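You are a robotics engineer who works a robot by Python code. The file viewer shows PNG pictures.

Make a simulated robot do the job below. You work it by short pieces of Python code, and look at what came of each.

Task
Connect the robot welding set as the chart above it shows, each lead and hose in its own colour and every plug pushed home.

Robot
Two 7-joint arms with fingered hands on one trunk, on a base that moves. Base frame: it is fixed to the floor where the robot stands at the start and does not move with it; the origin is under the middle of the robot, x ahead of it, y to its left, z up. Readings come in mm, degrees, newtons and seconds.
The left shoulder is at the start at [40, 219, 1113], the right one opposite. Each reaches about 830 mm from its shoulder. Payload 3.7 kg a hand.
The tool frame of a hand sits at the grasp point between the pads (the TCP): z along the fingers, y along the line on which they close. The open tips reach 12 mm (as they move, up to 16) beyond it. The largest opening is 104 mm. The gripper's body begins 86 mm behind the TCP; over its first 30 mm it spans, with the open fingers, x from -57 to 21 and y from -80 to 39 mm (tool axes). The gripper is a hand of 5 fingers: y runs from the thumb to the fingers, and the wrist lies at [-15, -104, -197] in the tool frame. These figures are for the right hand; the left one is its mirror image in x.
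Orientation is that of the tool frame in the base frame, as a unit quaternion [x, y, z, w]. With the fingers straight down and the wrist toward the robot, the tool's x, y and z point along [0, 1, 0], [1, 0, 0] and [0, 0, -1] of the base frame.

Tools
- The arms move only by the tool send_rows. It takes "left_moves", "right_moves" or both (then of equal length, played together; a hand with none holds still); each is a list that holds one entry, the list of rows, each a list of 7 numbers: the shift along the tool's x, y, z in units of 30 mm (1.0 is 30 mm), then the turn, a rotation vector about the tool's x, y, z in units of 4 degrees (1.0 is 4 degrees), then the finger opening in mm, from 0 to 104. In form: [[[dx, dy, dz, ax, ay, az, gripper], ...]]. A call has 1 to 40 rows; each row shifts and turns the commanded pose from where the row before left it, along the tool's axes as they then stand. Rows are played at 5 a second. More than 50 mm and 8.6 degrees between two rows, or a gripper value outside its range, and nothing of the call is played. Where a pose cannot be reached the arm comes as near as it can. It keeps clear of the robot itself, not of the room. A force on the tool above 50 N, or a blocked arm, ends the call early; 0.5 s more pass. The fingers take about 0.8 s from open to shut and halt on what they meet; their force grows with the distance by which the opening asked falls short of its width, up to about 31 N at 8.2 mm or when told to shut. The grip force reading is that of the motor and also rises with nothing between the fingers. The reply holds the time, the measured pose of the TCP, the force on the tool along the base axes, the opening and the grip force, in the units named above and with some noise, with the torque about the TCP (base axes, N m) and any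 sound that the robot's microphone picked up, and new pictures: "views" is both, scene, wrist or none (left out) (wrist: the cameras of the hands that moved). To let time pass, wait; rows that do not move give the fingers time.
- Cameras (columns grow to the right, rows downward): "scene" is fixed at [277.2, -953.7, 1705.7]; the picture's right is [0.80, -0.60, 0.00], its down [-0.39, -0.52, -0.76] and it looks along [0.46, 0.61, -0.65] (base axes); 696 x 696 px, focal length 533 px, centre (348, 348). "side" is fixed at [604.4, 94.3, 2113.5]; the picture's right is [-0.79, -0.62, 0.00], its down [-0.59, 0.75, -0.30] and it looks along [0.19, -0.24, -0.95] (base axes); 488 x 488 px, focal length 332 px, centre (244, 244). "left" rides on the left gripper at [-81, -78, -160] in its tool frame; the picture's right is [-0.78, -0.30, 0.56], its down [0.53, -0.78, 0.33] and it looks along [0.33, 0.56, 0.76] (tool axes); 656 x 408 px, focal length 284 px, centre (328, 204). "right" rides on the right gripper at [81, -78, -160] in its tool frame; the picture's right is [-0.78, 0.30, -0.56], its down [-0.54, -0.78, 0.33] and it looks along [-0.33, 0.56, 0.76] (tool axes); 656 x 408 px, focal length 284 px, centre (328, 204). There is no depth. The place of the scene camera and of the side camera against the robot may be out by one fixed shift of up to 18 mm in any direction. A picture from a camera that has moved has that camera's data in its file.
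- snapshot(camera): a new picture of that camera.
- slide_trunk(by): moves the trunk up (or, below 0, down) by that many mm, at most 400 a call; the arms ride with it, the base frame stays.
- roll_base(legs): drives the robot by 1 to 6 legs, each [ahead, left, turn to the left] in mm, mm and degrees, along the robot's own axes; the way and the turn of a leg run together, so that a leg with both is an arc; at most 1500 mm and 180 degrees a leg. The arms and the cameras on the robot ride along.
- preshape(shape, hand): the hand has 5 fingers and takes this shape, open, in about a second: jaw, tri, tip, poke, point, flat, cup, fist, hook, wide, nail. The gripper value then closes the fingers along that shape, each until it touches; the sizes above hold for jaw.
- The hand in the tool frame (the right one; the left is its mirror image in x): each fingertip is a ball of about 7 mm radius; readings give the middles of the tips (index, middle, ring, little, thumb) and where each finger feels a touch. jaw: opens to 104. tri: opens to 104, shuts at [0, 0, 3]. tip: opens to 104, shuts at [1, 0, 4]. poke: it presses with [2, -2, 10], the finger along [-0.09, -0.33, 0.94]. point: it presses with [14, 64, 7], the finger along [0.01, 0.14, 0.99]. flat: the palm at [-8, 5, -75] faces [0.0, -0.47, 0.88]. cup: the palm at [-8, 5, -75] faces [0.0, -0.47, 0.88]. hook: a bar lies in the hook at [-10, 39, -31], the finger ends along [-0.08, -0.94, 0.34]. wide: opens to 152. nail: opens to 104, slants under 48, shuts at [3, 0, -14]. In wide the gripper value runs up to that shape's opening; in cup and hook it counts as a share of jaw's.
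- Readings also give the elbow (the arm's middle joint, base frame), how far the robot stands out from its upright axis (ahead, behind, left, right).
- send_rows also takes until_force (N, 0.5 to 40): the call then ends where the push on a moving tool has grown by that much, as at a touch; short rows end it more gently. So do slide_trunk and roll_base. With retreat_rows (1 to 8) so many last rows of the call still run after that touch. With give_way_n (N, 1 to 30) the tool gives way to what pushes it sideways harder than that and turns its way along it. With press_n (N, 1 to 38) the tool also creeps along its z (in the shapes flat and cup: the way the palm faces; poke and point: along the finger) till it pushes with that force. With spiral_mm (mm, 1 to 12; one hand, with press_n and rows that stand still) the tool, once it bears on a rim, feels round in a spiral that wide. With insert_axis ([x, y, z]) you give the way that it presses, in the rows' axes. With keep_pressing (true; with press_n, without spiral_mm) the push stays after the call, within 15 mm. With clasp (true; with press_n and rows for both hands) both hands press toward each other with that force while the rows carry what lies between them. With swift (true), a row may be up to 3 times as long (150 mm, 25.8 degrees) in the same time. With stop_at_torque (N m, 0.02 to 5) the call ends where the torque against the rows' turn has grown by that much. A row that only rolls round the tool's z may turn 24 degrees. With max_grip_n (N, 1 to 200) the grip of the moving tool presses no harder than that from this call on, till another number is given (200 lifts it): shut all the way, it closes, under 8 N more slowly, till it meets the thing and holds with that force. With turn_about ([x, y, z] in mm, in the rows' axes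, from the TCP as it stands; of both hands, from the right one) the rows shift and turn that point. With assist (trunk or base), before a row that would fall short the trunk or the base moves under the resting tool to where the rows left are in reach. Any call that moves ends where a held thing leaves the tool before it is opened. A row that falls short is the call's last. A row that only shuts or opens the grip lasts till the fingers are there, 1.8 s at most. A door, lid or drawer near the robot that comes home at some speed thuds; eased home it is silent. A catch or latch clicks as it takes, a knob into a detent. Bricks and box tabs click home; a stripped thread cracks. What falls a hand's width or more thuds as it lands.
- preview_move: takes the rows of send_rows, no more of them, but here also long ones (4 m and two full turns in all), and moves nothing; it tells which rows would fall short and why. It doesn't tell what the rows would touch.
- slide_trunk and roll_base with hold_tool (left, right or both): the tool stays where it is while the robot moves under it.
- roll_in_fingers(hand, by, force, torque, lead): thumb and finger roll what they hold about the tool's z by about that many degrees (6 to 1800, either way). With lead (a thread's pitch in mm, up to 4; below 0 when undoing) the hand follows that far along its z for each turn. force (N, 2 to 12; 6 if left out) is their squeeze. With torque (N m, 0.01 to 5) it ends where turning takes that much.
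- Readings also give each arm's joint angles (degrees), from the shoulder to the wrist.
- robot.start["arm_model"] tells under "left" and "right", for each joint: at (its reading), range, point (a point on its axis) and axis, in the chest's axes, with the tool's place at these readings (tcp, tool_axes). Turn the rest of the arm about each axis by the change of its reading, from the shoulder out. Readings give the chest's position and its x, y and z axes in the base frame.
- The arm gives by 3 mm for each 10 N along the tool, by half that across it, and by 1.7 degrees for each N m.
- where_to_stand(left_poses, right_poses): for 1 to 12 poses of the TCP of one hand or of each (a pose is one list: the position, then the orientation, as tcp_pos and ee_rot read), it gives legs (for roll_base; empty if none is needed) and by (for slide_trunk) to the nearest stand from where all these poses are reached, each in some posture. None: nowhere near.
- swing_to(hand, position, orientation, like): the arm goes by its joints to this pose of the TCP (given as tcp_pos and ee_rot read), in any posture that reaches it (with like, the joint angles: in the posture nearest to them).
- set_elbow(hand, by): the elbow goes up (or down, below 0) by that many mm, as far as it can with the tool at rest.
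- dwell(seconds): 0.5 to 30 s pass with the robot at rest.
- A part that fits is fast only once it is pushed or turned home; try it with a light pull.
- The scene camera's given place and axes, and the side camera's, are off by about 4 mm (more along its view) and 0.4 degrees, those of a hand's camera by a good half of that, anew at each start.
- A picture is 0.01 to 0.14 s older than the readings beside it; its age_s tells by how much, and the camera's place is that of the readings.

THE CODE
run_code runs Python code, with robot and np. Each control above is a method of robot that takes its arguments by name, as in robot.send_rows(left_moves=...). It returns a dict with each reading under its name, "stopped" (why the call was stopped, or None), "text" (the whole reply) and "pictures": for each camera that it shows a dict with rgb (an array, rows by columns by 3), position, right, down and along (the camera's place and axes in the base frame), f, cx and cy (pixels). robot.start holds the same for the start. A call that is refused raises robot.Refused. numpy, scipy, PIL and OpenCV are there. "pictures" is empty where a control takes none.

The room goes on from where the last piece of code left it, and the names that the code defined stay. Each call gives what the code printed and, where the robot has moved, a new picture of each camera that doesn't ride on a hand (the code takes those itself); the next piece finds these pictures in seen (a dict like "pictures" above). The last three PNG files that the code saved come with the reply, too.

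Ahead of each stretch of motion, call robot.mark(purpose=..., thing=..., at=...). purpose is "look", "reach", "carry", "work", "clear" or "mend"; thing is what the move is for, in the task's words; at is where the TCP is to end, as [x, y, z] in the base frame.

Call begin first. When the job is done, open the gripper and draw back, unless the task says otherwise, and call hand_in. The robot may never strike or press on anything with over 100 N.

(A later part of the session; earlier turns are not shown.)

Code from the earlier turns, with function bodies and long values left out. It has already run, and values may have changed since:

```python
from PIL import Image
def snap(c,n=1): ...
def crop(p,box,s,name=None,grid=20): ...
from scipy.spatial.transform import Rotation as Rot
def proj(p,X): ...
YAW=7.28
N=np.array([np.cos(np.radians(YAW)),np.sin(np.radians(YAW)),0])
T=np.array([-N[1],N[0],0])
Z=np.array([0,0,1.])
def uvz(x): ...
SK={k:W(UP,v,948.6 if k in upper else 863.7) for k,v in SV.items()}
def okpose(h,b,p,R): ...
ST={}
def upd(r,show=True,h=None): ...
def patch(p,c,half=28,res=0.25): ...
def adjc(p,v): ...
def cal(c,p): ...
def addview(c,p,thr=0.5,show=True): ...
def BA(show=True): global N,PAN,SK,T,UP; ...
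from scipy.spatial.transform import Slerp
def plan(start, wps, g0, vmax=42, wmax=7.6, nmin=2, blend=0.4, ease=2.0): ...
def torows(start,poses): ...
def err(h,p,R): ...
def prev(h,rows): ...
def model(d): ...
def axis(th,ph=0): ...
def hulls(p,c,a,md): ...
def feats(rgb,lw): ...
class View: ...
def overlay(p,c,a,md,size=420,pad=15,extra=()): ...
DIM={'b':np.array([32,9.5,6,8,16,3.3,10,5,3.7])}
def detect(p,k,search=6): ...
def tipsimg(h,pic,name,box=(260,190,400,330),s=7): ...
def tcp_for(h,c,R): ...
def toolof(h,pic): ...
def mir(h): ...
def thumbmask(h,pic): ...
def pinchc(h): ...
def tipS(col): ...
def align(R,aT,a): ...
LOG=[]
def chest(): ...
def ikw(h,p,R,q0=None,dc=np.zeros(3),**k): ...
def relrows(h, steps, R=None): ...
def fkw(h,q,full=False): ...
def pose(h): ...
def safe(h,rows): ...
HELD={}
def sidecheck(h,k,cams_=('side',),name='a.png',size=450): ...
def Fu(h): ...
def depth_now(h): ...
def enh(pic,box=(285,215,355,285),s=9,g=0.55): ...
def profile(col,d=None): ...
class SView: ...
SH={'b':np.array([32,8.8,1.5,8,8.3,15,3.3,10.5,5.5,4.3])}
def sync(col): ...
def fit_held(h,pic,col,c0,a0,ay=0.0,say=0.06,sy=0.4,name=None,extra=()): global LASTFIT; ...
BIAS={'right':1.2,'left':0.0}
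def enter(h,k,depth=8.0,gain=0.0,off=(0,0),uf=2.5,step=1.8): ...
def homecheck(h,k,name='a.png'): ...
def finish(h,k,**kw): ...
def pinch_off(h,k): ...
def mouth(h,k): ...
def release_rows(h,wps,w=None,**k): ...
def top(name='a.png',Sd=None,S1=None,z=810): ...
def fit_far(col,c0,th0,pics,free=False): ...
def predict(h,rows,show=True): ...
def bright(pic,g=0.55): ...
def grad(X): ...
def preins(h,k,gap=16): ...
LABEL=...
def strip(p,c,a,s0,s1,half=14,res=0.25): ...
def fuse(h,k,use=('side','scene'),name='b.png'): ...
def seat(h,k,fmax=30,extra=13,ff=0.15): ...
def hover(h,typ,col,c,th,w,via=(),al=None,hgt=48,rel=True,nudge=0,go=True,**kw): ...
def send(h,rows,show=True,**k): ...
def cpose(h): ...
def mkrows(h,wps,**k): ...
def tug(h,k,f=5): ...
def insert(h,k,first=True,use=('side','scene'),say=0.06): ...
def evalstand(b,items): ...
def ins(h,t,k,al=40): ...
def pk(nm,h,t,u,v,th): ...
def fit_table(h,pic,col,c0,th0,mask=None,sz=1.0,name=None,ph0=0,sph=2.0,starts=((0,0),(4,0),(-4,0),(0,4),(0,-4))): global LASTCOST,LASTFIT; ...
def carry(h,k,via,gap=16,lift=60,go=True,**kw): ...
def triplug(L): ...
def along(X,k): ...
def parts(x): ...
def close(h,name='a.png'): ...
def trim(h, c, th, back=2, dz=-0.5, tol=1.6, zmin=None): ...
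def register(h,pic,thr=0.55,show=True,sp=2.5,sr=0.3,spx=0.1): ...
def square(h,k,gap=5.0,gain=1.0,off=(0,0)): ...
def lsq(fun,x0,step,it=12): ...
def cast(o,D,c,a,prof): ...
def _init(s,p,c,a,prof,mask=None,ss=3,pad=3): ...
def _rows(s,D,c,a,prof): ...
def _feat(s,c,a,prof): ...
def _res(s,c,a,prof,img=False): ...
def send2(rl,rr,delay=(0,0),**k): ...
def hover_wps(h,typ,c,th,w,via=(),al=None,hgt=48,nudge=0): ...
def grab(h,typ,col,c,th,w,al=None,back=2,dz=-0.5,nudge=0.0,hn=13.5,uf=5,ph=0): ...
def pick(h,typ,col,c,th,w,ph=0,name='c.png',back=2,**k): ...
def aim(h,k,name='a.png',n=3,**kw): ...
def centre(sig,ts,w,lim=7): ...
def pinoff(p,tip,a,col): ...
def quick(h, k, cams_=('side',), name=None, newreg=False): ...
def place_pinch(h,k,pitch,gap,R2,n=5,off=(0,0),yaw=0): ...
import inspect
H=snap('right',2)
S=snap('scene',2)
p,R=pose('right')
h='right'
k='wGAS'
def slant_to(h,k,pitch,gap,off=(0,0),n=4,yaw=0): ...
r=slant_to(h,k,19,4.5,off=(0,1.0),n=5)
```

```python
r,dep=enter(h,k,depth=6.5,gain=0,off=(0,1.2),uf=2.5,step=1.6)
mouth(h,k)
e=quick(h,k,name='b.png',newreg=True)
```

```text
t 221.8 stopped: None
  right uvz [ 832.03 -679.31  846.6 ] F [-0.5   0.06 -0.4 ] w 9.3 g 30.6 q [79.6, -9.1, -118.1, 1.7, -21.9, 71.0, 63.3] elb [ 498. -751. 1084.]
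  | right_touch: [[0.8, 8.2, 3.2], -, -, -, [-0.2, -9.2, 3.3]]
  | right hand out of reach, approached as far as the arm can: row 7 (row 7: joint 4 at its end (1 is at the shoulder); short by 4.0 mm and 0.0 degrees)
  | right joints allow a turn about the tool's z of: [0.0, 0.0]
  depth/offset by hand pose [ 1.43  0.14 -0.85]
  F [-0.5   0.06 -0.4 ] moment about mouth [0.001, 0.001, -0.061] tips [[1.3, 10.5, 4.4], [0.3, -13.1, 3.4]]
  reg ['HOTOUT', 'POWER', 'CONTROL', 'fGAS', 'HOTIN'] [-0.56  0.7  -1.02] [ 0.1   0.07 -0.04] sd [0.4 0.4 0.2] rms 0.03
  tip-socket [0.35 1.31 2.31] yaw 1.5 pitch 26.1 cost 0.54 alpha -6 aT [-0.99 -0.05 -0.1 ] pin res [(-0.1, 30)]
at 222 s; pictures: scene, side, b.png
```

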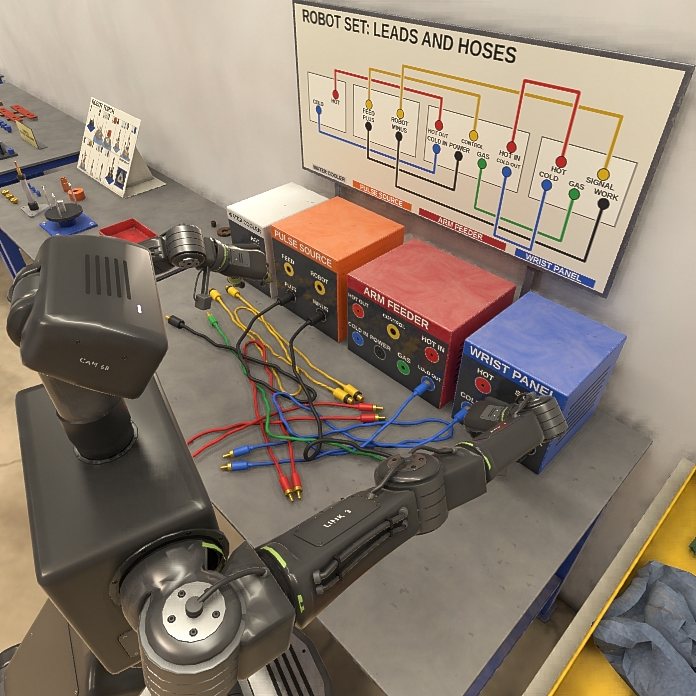

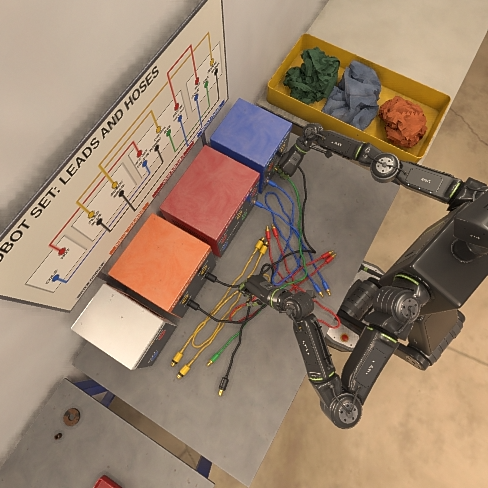

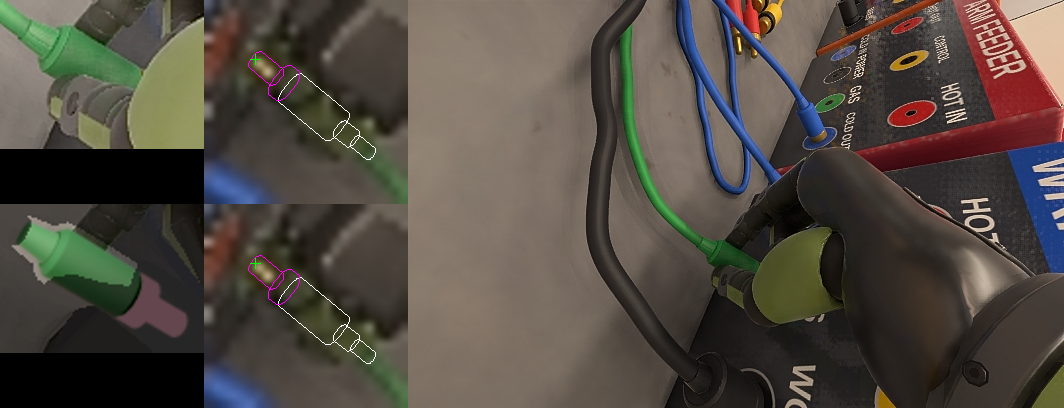

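```python
def tip_path(h,k,keys,go=True,**kw):
    # keys: (depth, dv, dz, plug yaw, plug pitch, hand lean change, hand yaw change); the pinch is put where the plug would then be held
    d=HELD[h]; p,R=pose(h); pin=pinchc(h); tS=tipS(d['col']); Rp=DIM[d['col']][5]
    L=tS-Rp+(d['cT']-pin)@d['aT']; lat=d['cT']-pin-((d['cT']-pin)@d['aT'])*d['aT']; a0=R@d['aT']; S_=d['reg'](SK[k]); poses=[]
    for dep,dv,dz,yw,pt,ln,hy in keys:
        a=axis(YAW+yw,pt); Rk=Rot.from_rotvec(np.radians(hy)*Z).as_matrix()@Rot.from_rotvec(-np.radians(ln)*T).as_matrix()@R
        latw=align(np.eye(3),a0,a)@(R@lat)
        poses.append((S_+(dep-Rp)*N+dv*T+dz*Z-L*a-latw-Rk@pin,Rk,0))
    rows=torows((p,R),poses)
    if not safe(h,rows) or not go: return None
    r=send(h,rows,**kw); return r
keys=[(0.8,0.7,0,0,26.5,0,-1.5),(2,0.2,0,-1.5,26.5,0,-3),(3.5,0,0,-2.5,26.5,0,-4),(5,0,0,-3,26.5,0,-4.5),(6.5,0,0,-3,26.5,0,-4.5)]
r=tip_path(h,k,keys,until_force=2.5)
if r: 
    mouth(h,k); e=quick(h,k,name='b.png',newreg=True)
```

```text
t 223.8 stopped: stopped in row 5 (right hand): the force on the tool changed by as much as was asked; the commanded pose now lies on the row's line, as far along as the tool got
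  right uvz [ 835.85 -677.78  846.8 ] F [-1.14  0.55 -0.5 ] w 9.3 g 31.4 q [84.1, -0.9, -117.6, 22.2, -24.6, 58.1, 71.9] elb [ 496. -793. 1108.]
  | right_touch: [[0.3, 7.7, 3.5], -, -, -, [0.5, -8.6, 2.1]]
  | right joints allow a turn about the tool's z of: [180.0, 0.0]
  | stopped in row 5 (right hand): the force on the tool changed by as much as was asked; the commanded pose now lies on the row's line, as far along as the tool got
  F [-1.14  0.55 -0.5 ] moment about mouth [0.001, -0.121, -0.096] tips [[1.3, 10.5, 4.4], [0.3, -13.1, 3.4]]
  reg ['COLDIN', 'POWER', 'CONTROL', 'fGAS', 'HOTIN'] [ 0.27  0.18 -0.09] [-0.05  0.03 -0.06] sd [0.5 0.5 0.2] rms 0.02
  tip-socket [3.07 0.01 1.96] yaw -2.2 pitch 26.8 cost 0.61 alpha -7 aT [-0.99 -0.04 -0.12] pin res []
at 224 s; pictures: scene, side, b.png
```

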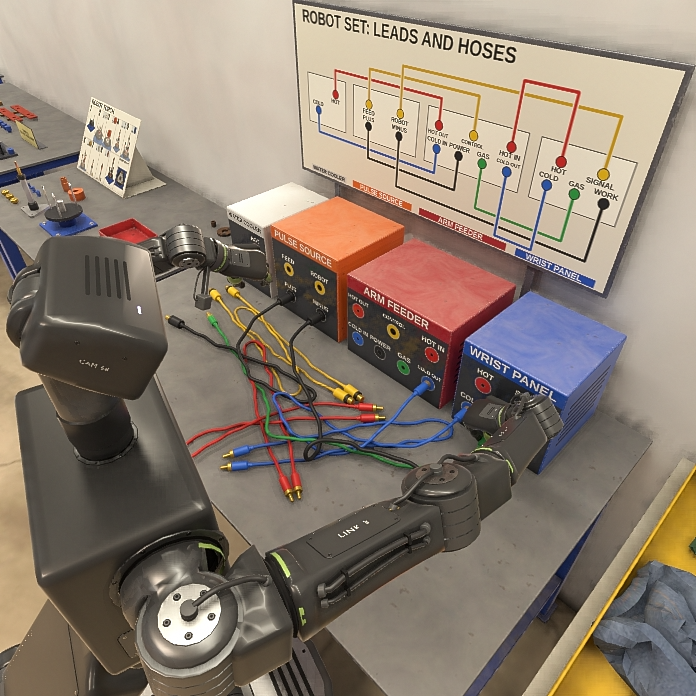

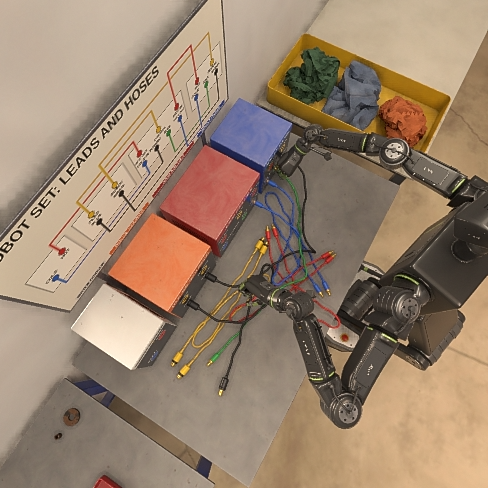

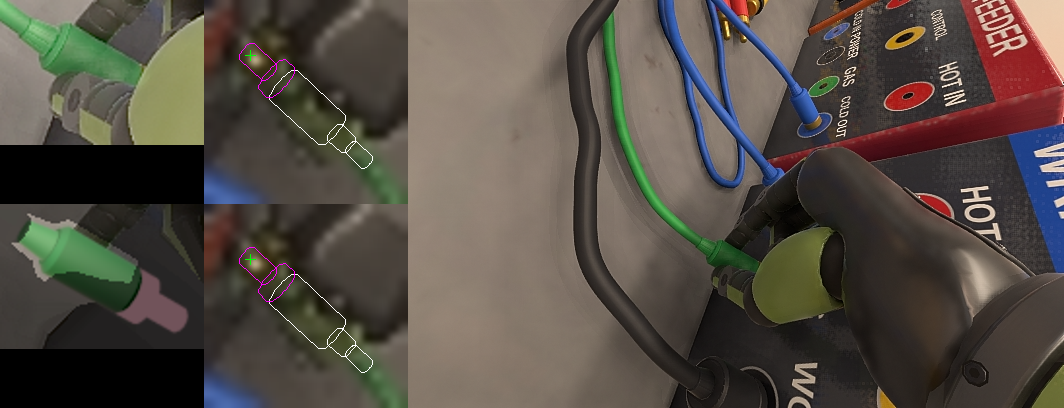

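```python
robot.mark(purpose="work",thing="level the green plug in the GAS socket",at=list(SK[k]-38*N))
keys=[(5.5,0,0,-2.2,26,0,0),(6.5,0,0,-2.2,23.5,0.5,0),(7,0,0,-2.2,19.5,1.5,0),(7.5,0,0,-2,15,3,0),(8,0,0,-2,10.5,5,0.3),(8,0,0,-1.5,6.5,8,0.7),(8.3,0,0,-1,3,11.5,1.2),(8.6,0,0,-0.5,1,15,1.7),(8.8,0,0,0,0,18,2.2),(9,0,0,0,0,20.5,2.2),(9,0,0,0,0,21.5,2.2)]
Rold=pose(h)[1]
r=tip_path(h,k,keys,until_force=7)
if r:
    mouth(h,k); d=HELD[h]; p,R=pose(h); pin=pinchc(h)
    a=SK[k]+4*N-(p+R@pin); a/=np.linalg.norm(a); print('line pinch->mouth',uvz(a),'pinch',uvz(p+R@pin-SK[k]))
    c0=d['cT0']-pin; d['cT0']=pin+align(np.eye(3),d['aT'],R.T@a)@c0; d['aT']=R.T@a
    e=quick(h,k,name='b.png',newreg=True)
```

```text
t 225.4 stopped: stopped in row 4 (right hand): the force on the tool changed by as much as was asked; the commanded pose now lies on the row's line, as far along as the tool got
  right uvz [ 836.17 -677.62  847.3 ] F [-6.1   0.38  0.1 ] w 9.3 g 31.2 q [84.5, 0.0, -117.4, 24.2, -24.9, 56.7, 71.6] elb [ 493. -802. 1111.]
  | right_touch: [[1.2, 7.6, 3.5], -, -, -, [0.7, -9.0, 3.0]]
  | right joints allow a turn about the tool's z of: [180.0, 0.0]
  | stopped in row 4 (right hand): the force on the tool changed by as much as was asked; the commanded pose now lies on the row's line, as far along as the tool got
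  F [-6.1   0.38  0.1 ] moment about mouth [0.035, 0.087, -0.024] tips [[1.3, 10.5, 4.4], [1.2, -12.8, 2.7]]
line pinch->mouth [ 0.91 -0.05  0.4 ] pinch [-36.56   2.08 -17.99]
  reg ['COLDIN', 'POWER', 'CONTROL', 'fGAS', 'HOTIN'] [-0.4   0.    0.25] [0.03 0.04 0.  ] sd [0.5 0.5 0.2] rms 0.04
  tip-socket [ 2.23 -0.87  3.35] yaw -3.5 pitch 27.7 cost 0.55 alpha -7 aT [-0.99 -0.06 -0.12] pin res [(-0.1, 25)]
at 225 s; pictures: scene, side, b.png
```

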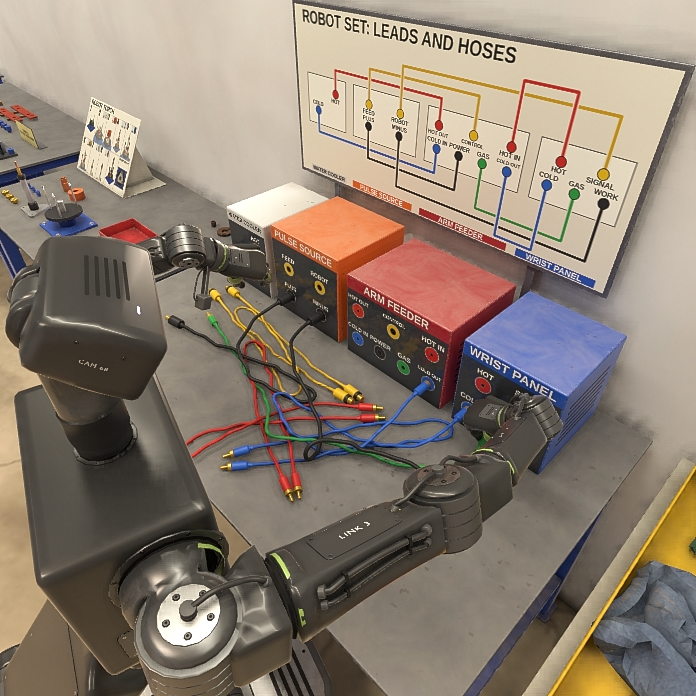

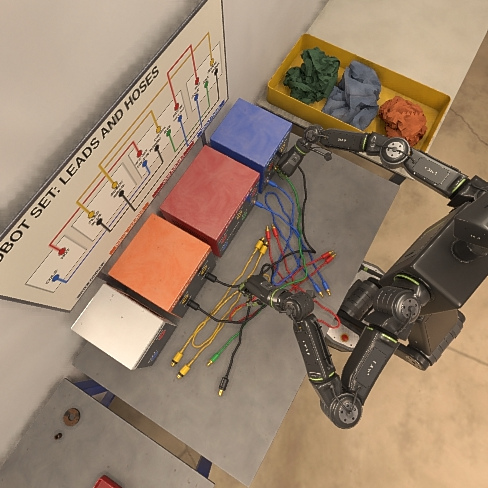

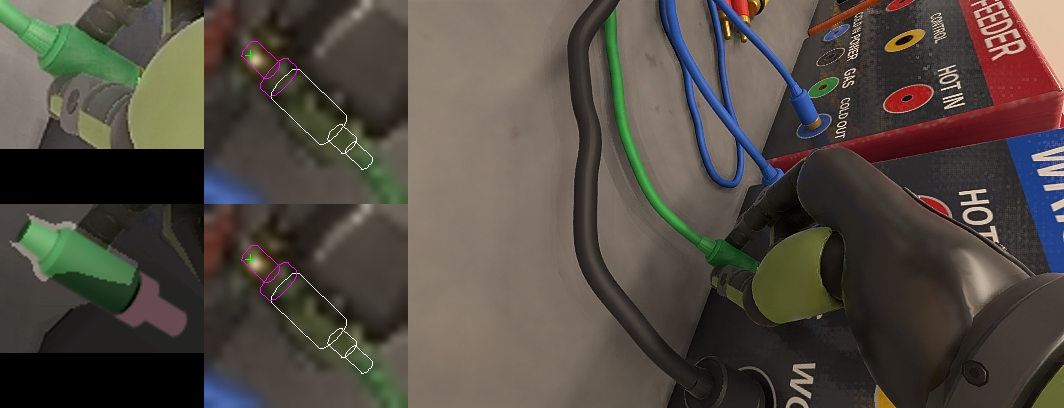

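```python
p0,R0=pose(h)
r=send(h,relrows(h,[-1.8*N-0.6*Z,-1.2*N-1.2*Z+0.5*T,-0.8*Z,1.2*N,1.3*N+0.2*Z,1.3*N+0.3*Z,1.2*N+0.4*Z]),until_force=8)
print('moved',uvz(pose(h)[0]-p0)); mouth(h,k)
e=quick(h,k,name='b.png',newreg=True)
```

```text
t 227.2 stopped: None
  right uvz [ 837.14 -678.75  843.6 ] F [-5.14 -0.76 -1.4 ] w 9.3 g 31.5 q [83.7, -0.5, -117.0, 22.6, -24.9, 56.8, 70.6] elb [ 496. -797. 1107.]
  | right_touch: [[0.5, 8.4, 3.6], -, -, -, [0.0, -9.2, 2.9]]
  | right joints allow a turn about the tool's z of: [180.0, 0.0]
moved [ 2.68 -0.61 -3.69]
  F [-5.14 -0.76 -1.4 ] moment about mouth [-0.014, -0.006, -0.001] tips [[1.3, 10.5, 4.4], [0.0, -12.7, 2.7]]
  reg ['COLDIN', 'POWER', 'CONTROL', 'fGAS', 'HOTIN'] [0.32 0.28 0.59] [ 0.16  0.06 -0.11] sd [0.5 0.5 0.2] rms 0.02
  tip-socket [2.92 0.14 2.17] yaw -1.1 pitch 32.3 cost 0.61 alpha -11 aT [-0.98 -0.02 -0.19] pin res []
at 227 s; pictures: scene, side, b.png
```

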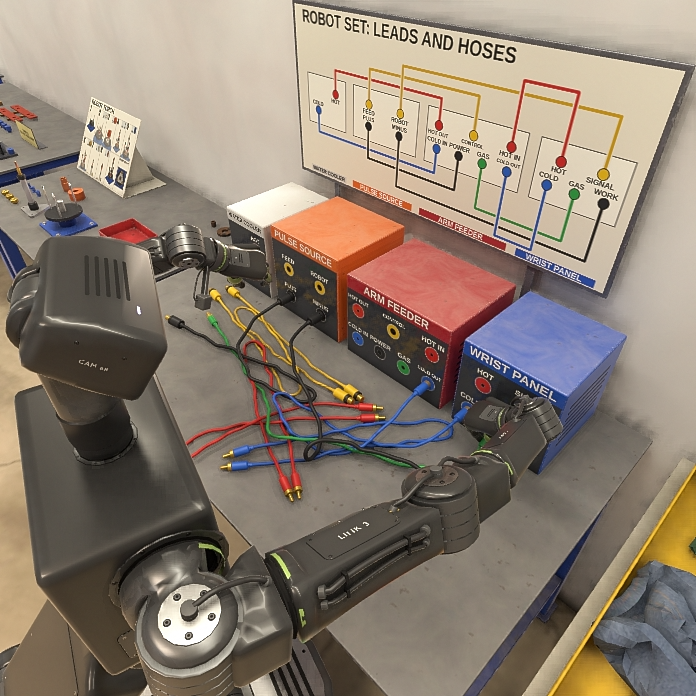

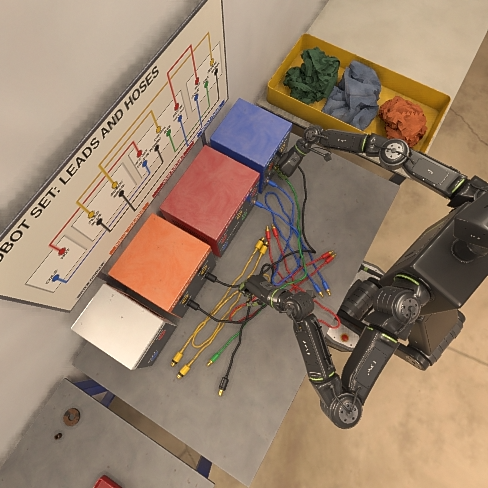

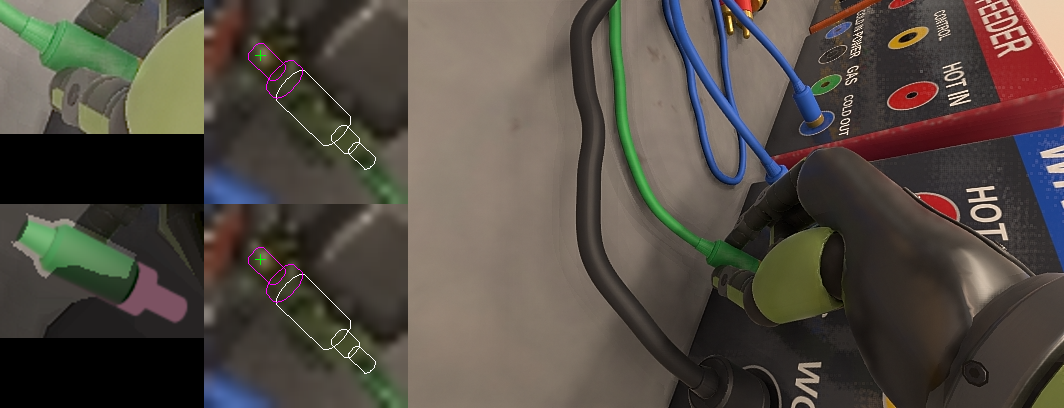

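```python
d=HELD[h]; p,R=pose(h); a=R@d['aT']; ball=uvz(p+R@d['cT']+(tipS('g')-4.8)*a-d['reg'](SK[k])); print('ball',ball)
D0=ball[0]+4.8; z0=ball[2]; v0=ball[1]
keys=[(D0-0.3,v0,z0,-1.1,30.5,0.3,0),(D0-0.6,v0,z0,-1.1,27,1.2,0),(D0-0.6,v0,z0,-1.1,22.5,2.7,0),(D0-0.3,v0,z0,-1,18,4.5,0.3),(D0+0.2,0,z0,-1,13.5,7,0.6),(D0+0.7,0,0,-0.7,9,10,1.0),(D0+1.2,0,0,-0.5,5,13,1.3),(D0+1.7,0,0,-0.2,2,16,1.6),(D0+2,0,0,0,0.5,18.5,1.8),(D0+2.2,0,0,0,0,20,1.8)]
r=tip_path(h,k,keys,until_force=12)
if r:
    mouth(h,k); d=HELD[h]; p,R=pose(h); pin=pinchc(h)
    a=SK[k]+0*N-(p+R@pin); a/=np.linalg.norm(a); print('line pinch->mouth',uvz(a),'pinch',uvz(p+R@pin-SK[k]))
    c0=d['cT0']-pin; d['cT0']=pin+align(np.eye(3),d['aT'],R.T@a)@c0; d['aT']=R.T@a
    e=quick(h,k,name='b.png',newreg=True)
```

```text
ball [-1.14  0.21 -0.39]
t 229.7 stopped: None
  right uvz [ 834.1  -679.67  865.3 ] F [-2.17 -0.43 -2.6 ] w 8.5 g 31.1 q [88.4, 17.5, -114.4, 61.0, -30.5, 24.9, 63.8] elb [ 464. -892. 1135.]
  | right_touch: [[1.0, 10.2, 2.9], -, -, -, [0.0, -7.1, 3.2]]
  | right joints allow a turn about the tool's z of: [240.0, -240.0]
  F [-2.17 -0.43 -2.6 ] moment about mouth [-0.031, -0.024, -0.051] tips [[0.6, 9.9, 2.4], [-0.1, -11.0, 2.9]]
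line pinch->mouth [ 1.   -0.01 -0.04] pinch [-37.12   0.45   1.39]
  reg ['HOTOUT', 'COLDIN', 'POWER', 'CONTROL', 'fGAS', 'HOTIN'] [-0.86 -0.08  0.03] [ 0.01  0.05 -0.08] sd [0.5 0.5 0.2] rms 0.02
  tip-socket [3.11 0.11 0.76] yaw 0.3 pitch -1.1 cost 0.81 alpha 43 aT [-0.74 -0.02  0.68] pin res [(0.2, 31)]
at 230 s; pictures: scene, side, b.png
```

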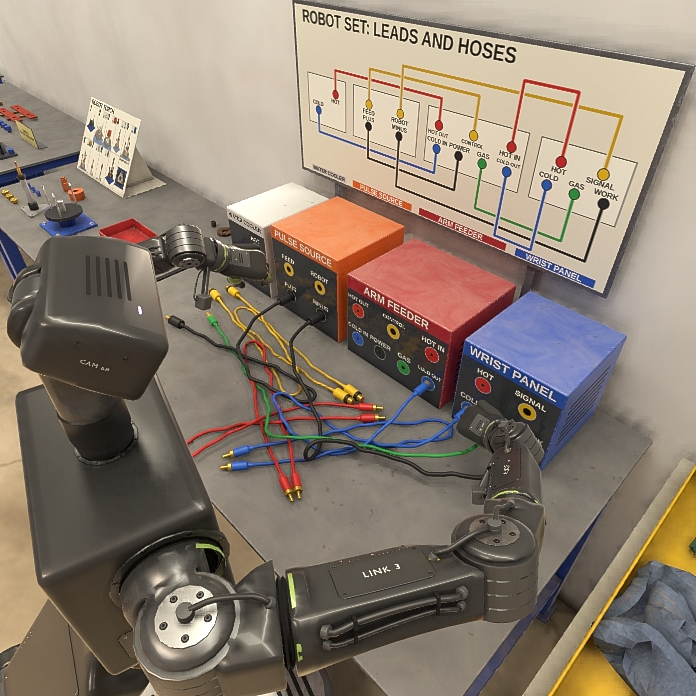

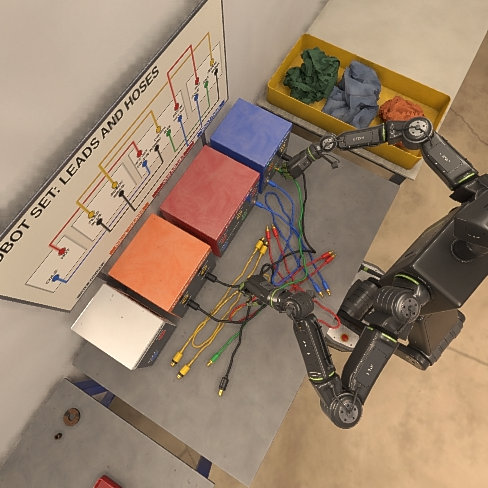

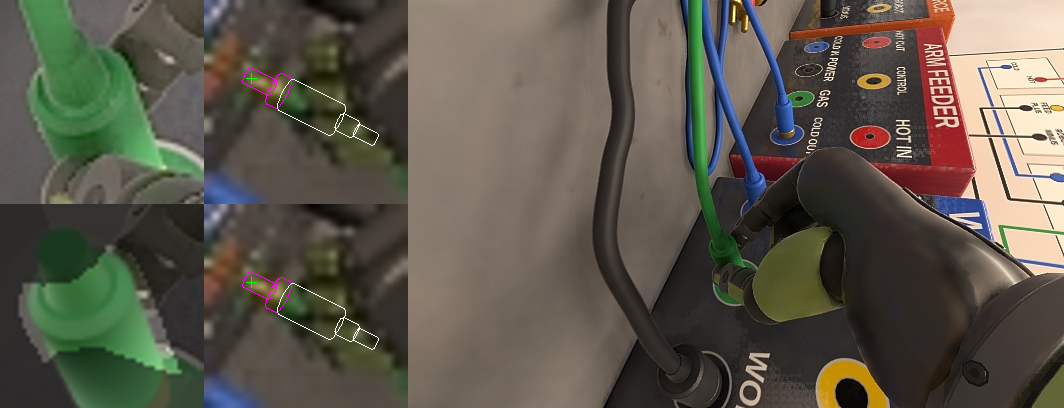

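```python
d=HELD[h]; d['S']=d['reg'](SK[k]); d['tipT']=d['cT']+tipS('g')*d['aT']
robot.mark(purpose="work",thing="push plug into "+LABEL[k],at=list(SK[k]-24*N))
r,ok=seat(h,k)
print('snap',ok)
if ok:
    r,dep=tug(h,k)
homecheck(h,k)
```

```text
depth/offset by hand pose [ 3.08 -0.3   0.82]
  body off axis [-36.65  -0.5    1.46]
t 232.7 stopped: stopped in row 10 (right hand): the force on the tool changed by as much as was asked; the commanded pose now lies on the row's line, as far along as the tool got
  right uvz [ 843.76 -678.99  867.6 ] F [-10.48  -4.71   5.4 ] w 9.4 g 31.3 q [86.9, 14.8, -112.4, 54.3, -30.0, 29.6, 61.8] elb [ 471. -876. 1128.]
  | right_touch: [[1.7, 8.7, 5.6], -, -, -, [3.9, -6.3, 1.7]]
  | right joints allow a turn about the tool's z of: [220.0, -60.0]
  | stopped in row 10 (right hand): the force on the tool changed by as much as was asked; the commanded pose now lies on the row's line, as far along as the tool got
  depth/offset by hand pose [15.3   1.1   2.34]
  F [-10.48  -4.71   5.4 ] moment about mouth [-0.04, 0.131, 0.197] tips [[0.8, 8.5, 2.9], [5.5, -9.3, 1.6]]
snap False
  held: yaw -3.6 pitch -10.1 cost 1.31 | tool c [ 2.01 -0.8   5.63] a [-0.623, -0.099, 0.776] pinch s=-3.4 off [-0.96  0.07 -0.76]
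  raw tip-socket [14.58 -1.53 -6.13] pin length 16.3
at 233 s; pictures: scene, side, a.png
```

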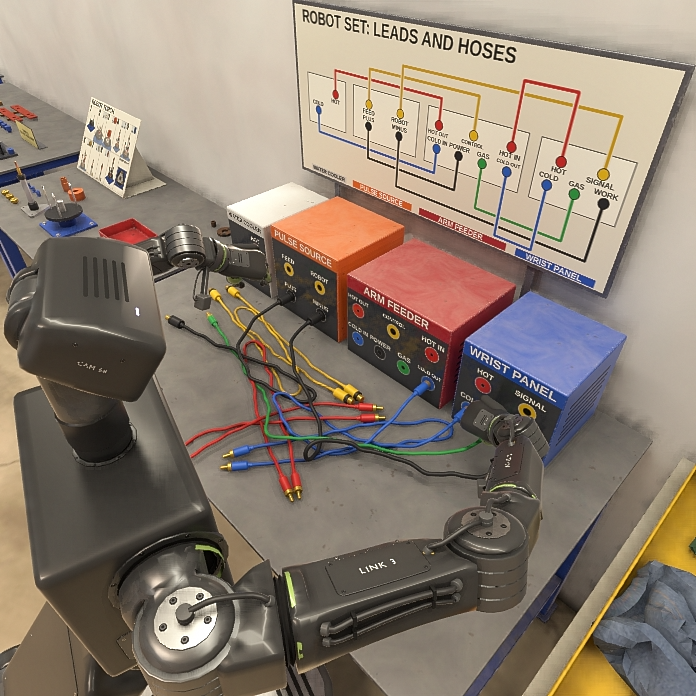

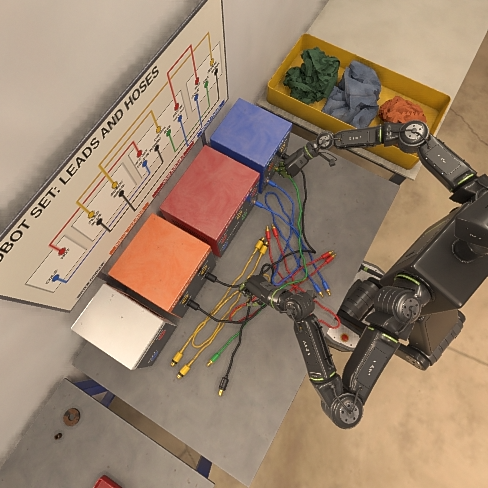

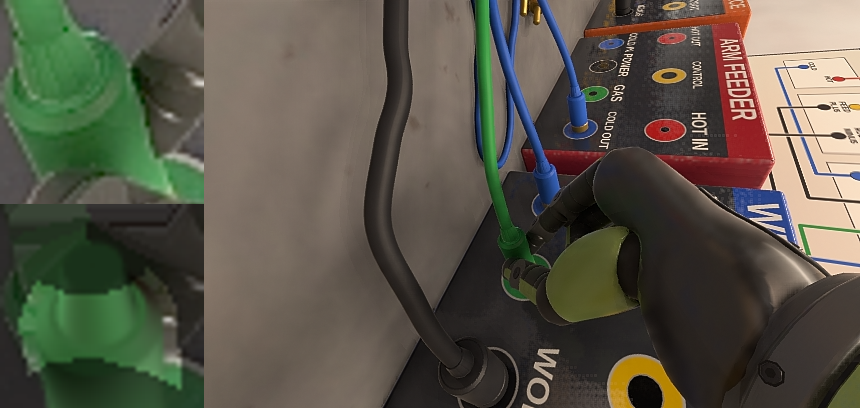

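```python
d=HELD[h]; import copy
sv={k_:copy.copy(v) for k_,v in d.items()}
e=quick(h,k,name='b.png',newreg=True)
H=snap(h,5); crop(bright(H),(255,200,385,330),6,'c.png',0)
p,R=pose(h); print('pinch',uvz(p+R@pinchc(h)-SK[k]),'hand axes',uvz(R[:,1]),uvz(R[:,2]))
Sd=snap('side',8); q=cal('side',Sd); c=proj(q,SK[k]-20*N); crop(Sd,(int(c[0])-25,int(c[1])-25,int(c[0])+25,int(c[1])+25),14,'d.png',0)
print([ (l[0],) for l in LOG[-8:]])
```

```text
reg ['HOTOUT', 'COLDIN', 'POWER', 'CONTROL', 'fGAS', 'HOTIN'] [ 0.1  -0.59 -0.43] [ 0.04  0.02 -0.01] sd [0.4 0.5 0.2] rms 0.02
  tip-socket [14.06  1.34  3.59] yaw 1.2 pitch -0.9 cost 1.60 alpha 42 aT [-0.74 -0.02  0.67] pin res []
pinch [-27.36   0.65   2.19] hand axes [-0.04  1.   -0.01] [ 0.66  0.02 -0.75]
[('pre wGAS',), ('pre wGAS',), ('pre wGAS',), ('pre wGAS',), ('pre wGAS',), ('pre wGAS',), ('home wGAS',), ('pre wGAS',)]
at 233 s; pictures: b.png, c.png, d.png
```

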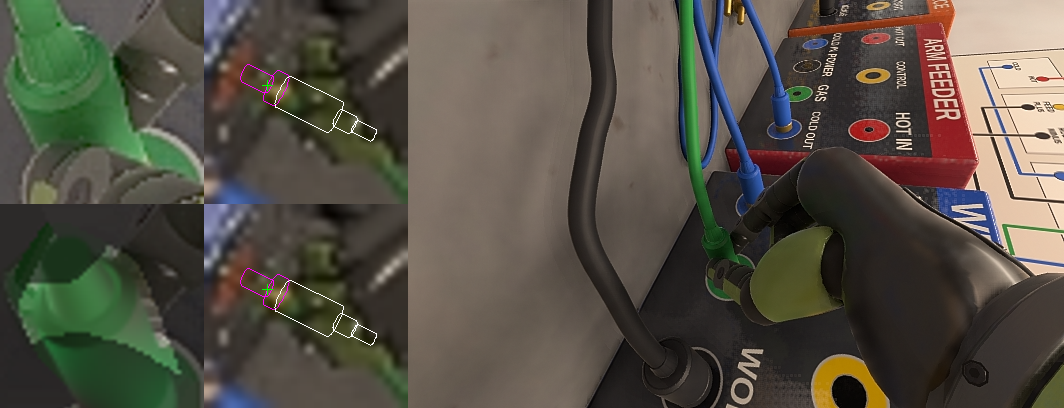

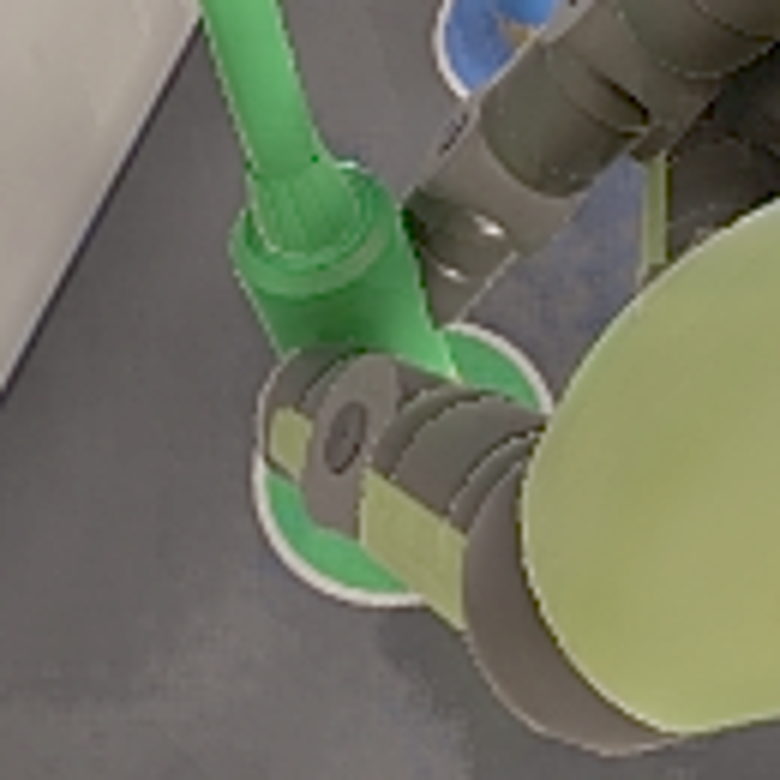

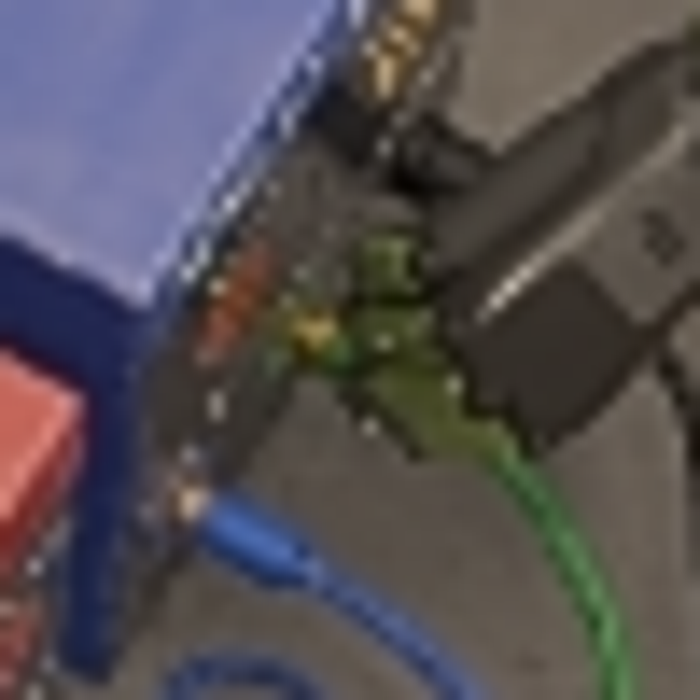

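```python
d.update(sv)
r=send(h,relrows(h,[0.3*N-0.8*T+0.6*Z,0.5*N-0.8*T+0.5*Z]+[2*N-0.5*T-0.1*Z]*5),until_force=20)
depth_now(h); mouth(h,k); ok='snap' in r['text']; print(ok)
```

```text
t 234.3 stopped: None
  right uvz [ 846.05 -679.99  868.4 ] F [-22.66  -2.95   5.8 ] w 9.9 g 30.6 q [86.1, 13.9, -111.4, 51.7, -29.7, 31.2, 60.5] elb [ 472. -870. 1124.]
  | right_touch: [[1.4, 9.3, 5.8], -, -, -, [7.3, -4.9, 1.8]]
  | right joints allow a turn about the tool's z of: [210.0, -40.0]
  depth/offset by hand pose [15.64  0.78  3.62]
  F [-22.66  -2.95   5.8 ] moment about mouth [0.027, 0.093, 0.312] tips [[1.7, 9.8, 3.1], [6.8, -9.1, 0.4]]
False
at 234 s; pictures: scene, side
```

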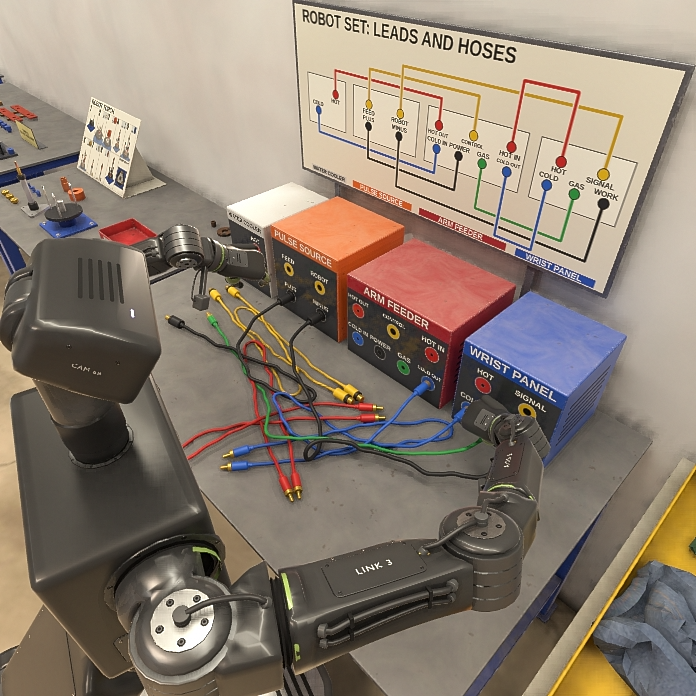

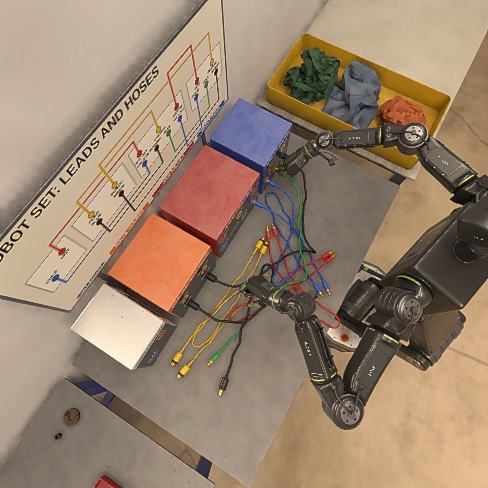

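```python
r=send(h,relrows(h,[-1.3*T+0.4*Z,-1.3*T+0.4*Z+0.3*N,-1.2*T+0.2*Z+0.7*N,-0.5*T+1.0*N,-0.3*T+1.0*N]),until_force=18)
depth_now(h); mouth(h,k); ok='snap' in r['text']; print(ok)
H=snap(h,5); crop(bright(H),(255,200,385,330),6,'c.png',0)
```

```text
t 235.6 stopped: None
  right uvz [ 849.09 -680.68  868.9 ] F [-25.01   1.48   6.6 ] w 10.0 g 30.7 q [85.6, 13.5, -110.6, 49.9, -29.4, 33.0, 59.6] elb [ 473. -869. 1115.]
  | right_touch: [[-0.5, 10.1, 6.2], -, -, -, [8.2, -3.8, 2.1]]
  | right joints allow a turn about the tool's z of: [210.0, -40.0]
  depth/offset by hand pose [18.48  0.9   4.45]
  F [-25.01   1.48   6.6 ] moment about mouth [0.001, 0.112, 0.296] tips [[1.7, 9.8, 3.1], [8.6, -9.4, 1.8]]
False
at 236 s; pictures: scene, side, c.png
```

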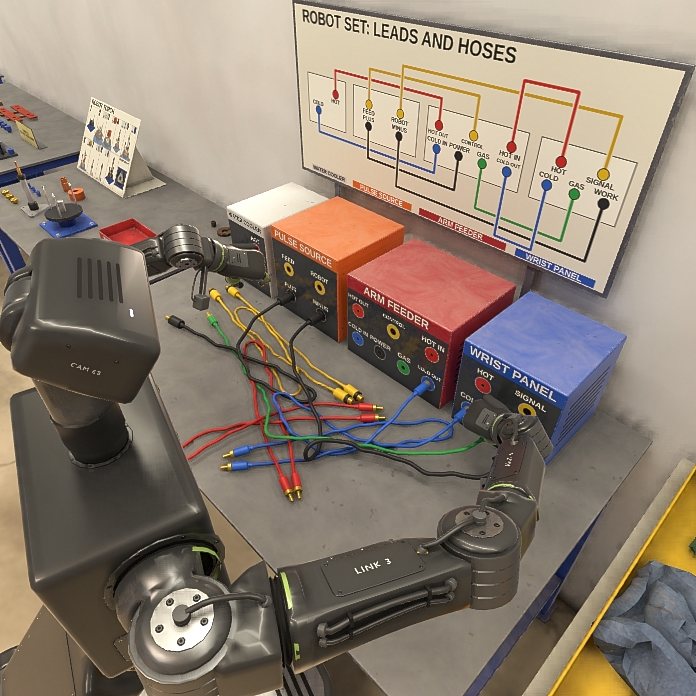

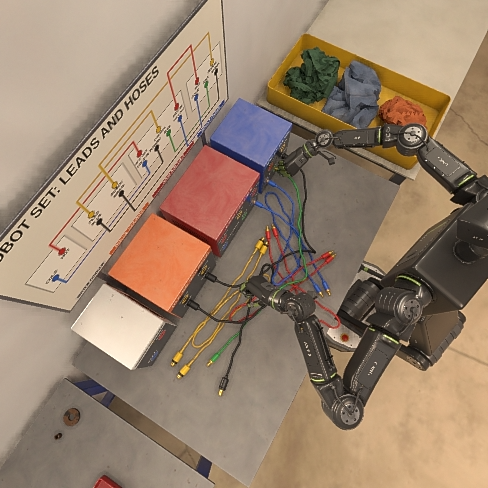

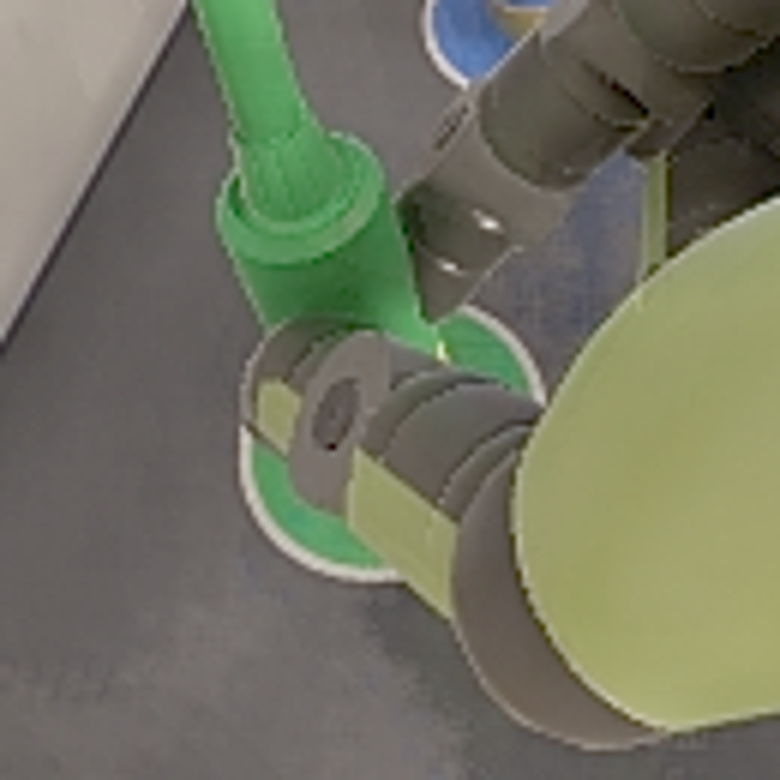

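```python
robot.mark(purpose="mend",thing="take the push off and grip the green plug square",at=list(pose(h)[0]-5*N-5*Z))
r=send(h,relrows(h,[-4*N+2*T,-4.5*N+2.3*T,-3.5*N+1.7*T]),show=True)
depth_now(h); mouth(h,k)
H=snap(h,5); crop(bright(H),(255,200,385,330),6,'c.png',0)
p,R=pose(h); print('pinch',uvz(p+R@pinchc(h)-SK[k]),'hand axes',uvz(R[:,1]),uvz(R[:,2]))
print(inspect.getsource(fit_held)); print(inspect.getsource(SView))
```

```text
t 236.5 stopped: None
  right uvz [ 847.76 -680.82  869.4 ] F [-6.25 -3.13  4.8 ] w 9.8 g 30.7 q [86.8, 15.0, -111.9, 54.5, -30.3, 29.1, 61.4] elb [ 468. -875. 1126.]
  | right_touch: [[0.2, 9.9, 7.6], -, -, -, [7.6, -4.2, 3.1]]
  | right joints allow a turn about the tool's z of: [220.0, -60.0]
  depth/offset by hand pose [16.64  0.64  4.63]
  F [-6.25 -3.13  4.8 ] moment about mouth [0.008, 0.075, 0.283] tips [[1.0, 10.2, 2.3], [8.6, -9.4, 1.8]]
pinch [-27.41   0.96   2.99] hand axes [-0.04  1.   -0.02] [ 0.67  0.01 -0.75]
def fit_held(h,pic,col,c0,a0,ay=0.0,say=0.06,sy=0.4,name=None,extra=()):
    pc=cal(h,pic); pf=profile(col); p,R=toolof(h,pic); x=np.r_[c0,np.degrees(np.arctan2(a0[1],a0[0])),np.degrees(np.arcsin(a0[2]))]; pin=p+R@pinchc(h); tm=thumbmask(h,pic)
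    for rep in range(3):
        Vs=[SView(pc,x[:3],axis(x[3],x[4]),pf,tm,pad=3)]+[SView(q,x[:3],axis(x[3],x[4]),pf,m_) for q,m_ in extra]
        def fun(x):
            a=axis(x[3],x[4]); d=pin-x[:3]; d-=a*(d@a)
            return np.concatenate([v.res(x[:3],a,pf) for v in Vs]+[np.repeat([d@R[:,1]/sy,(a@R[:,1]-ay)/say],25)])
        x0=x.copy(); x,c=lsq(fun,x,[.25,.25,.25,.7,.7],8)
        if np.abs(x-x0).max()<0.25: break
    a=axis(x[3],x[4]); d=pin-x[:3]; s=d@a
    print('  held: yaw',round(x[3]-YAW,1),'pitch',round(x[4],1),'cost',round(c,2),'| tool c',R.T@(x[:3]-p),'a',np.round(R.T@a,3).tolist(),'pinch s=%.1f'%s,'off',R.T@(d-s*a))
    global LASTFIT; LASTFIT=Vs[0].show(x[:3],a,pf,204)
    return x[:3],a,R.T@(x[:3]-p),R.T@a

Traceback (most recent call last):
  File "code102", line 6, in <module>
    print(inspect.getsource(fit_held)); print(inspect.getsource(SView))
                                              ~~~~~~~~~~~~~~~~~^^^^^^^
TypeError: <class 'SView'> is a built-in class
at 237 s; pictures: scene, side, c.png
```

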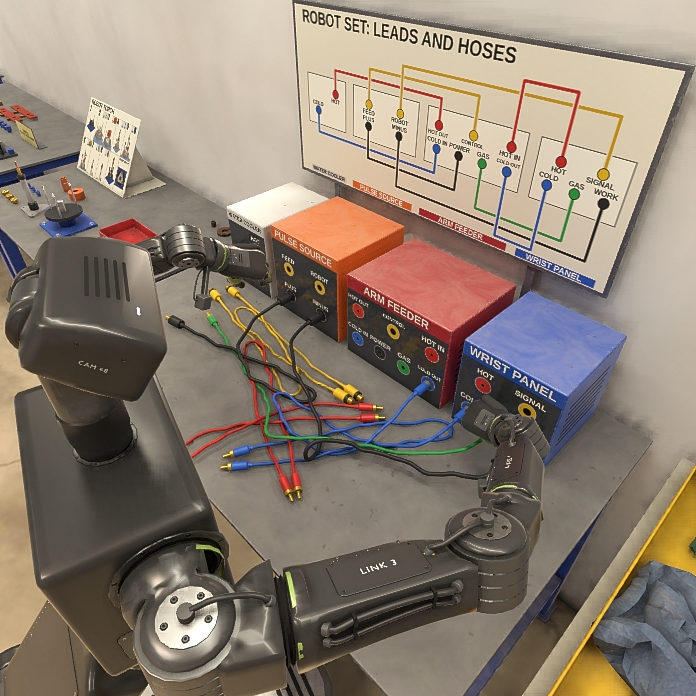

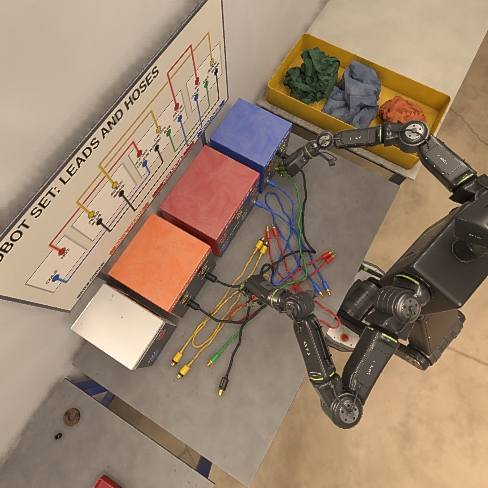

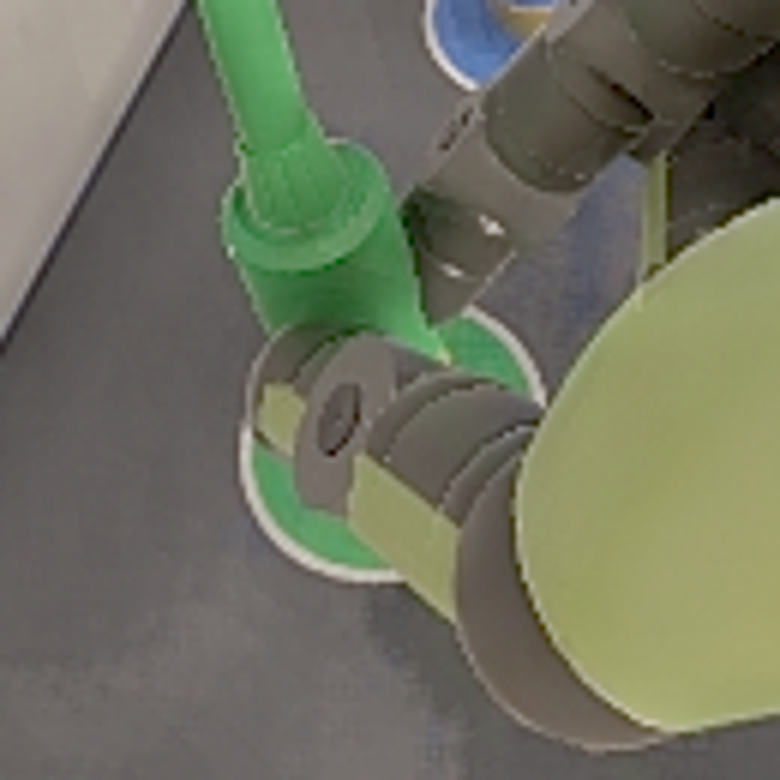

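```python
def fit_in(h,k,col=None,dep0=14,name='b.png',H=None,sa=4.0,starts=((0,0),(4,0),(-4,0),(0,4),(0,-4))):
    col=col or HELD[h]['col']; H=H or snap(h,5); reg=register(h,H,show=False); S_=reg(SK[k]); pc=cal(h,H); pf=profile(col); tS=tipS(col); tm=thumbmask(h,H); best=None
    def cen(x):
        a=axis(YAW+x[1],x[2]); return S_+x[3]*T+x[4]*Z+min(x[0],12)/2*N+(x[0]-min(x[0],12)/2-tS)*a,a
    for yw,pt in starts:
        x=np.r_[dep0,yw,pt,0,0.]
        for rep in range(3):
            c,a=cen(x); V=SView(pc,c,a,pf,tm,pad=3); x0=x.copy()
            x,cst=lsq(lambda x:np.r_[V.res(*cen(x),pf),np.repeat([x[1]/sa,x[2]/sa,x[3]/0.6,x[4]/0.6],25)],x,[.4,.7,.7,.25,.25],6)
            if np.abs(x-x0).max()<0.3: break
        if best is None or cst<best[0]: best=(cst,x,V)
    cst,x,V=best; c,a=cen(x); p,R=toolof(h,H)
    print('  in socket: depth %.1f yaw %.1f pitch %.1f dv %.1f dz %.1f cost %.2f'%(*x,cst),'pinch-centre',uvz(p+R@pinchc(h)-c))
    if name: Image.fromarray(np.hstack([V.show(c,a,pf,204),H['rgb']])).save(name)
    return x,c,a
x,c,a=fit_in(h,k)
for nm,Hh,st in LOG:
    if nm.startswith('home'):
        ST0=dict(ST); ST.update(st); kk=nm.split()[1]; hh='right' if np.linalg.norm(Hh['position']-np.array(st['right_tcp_pos']))<np.linalg.norm(Hh['position']-np.array(st['left_tcp_pos'])) else 'left'
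        print(nm,hh); fit_in(hh,kk,col={'wCOLD':'b','COLDOUT':'b','wGAS':'g'}.get(kk,'k'),H=Hh,name=None,starts=((0,0),)); ST.clear(); ST.update(ST0)
```

```text
in socket: depth 12.3 yaw -2.0 pitch -0.1 dv -0.2 dz 0.0 cost 0.85 pinch-centre [ 0.84 -0.66  2.9 ]
home COLDOUT right
  in socket: depth 8.9 yaw -2.2 pitch -1.2 dv 0.4 dz -0.1 cost 0.85 pinch-centre [ 0.35  2.21 -1.4 ]
home MINUS left
  in socket: depth 19.4 yaw 0.6 pitch 0.7 dv -0.1 dz -0.1 cost 0.47 pinch-centre [ 0.49  0.19 -1.3 ]
home PLUS left
  in socket: depth 20.6 yaw 1.0 pitch 0.8 dv 0.2 dz 0.1 cost 0.48 pinch-centre [-2.18 -0.22 -0.63]
home WORK left
  in socket: depth 16.8 yaw -1.6 pitch -1.5 dv 0.2 dz 0.3 cost 0.55 pinch-centre [ 4.25 -1.11 -2.4 ]
home wGAS right
  in socket: depth 12.2 yaw -2.1 pitch -0.2 dv 0.3 dz -0.1 cost 0.86 pinch-centre [-0.05 -0.29  2.66]
at 237 s; pictures: b.png
```

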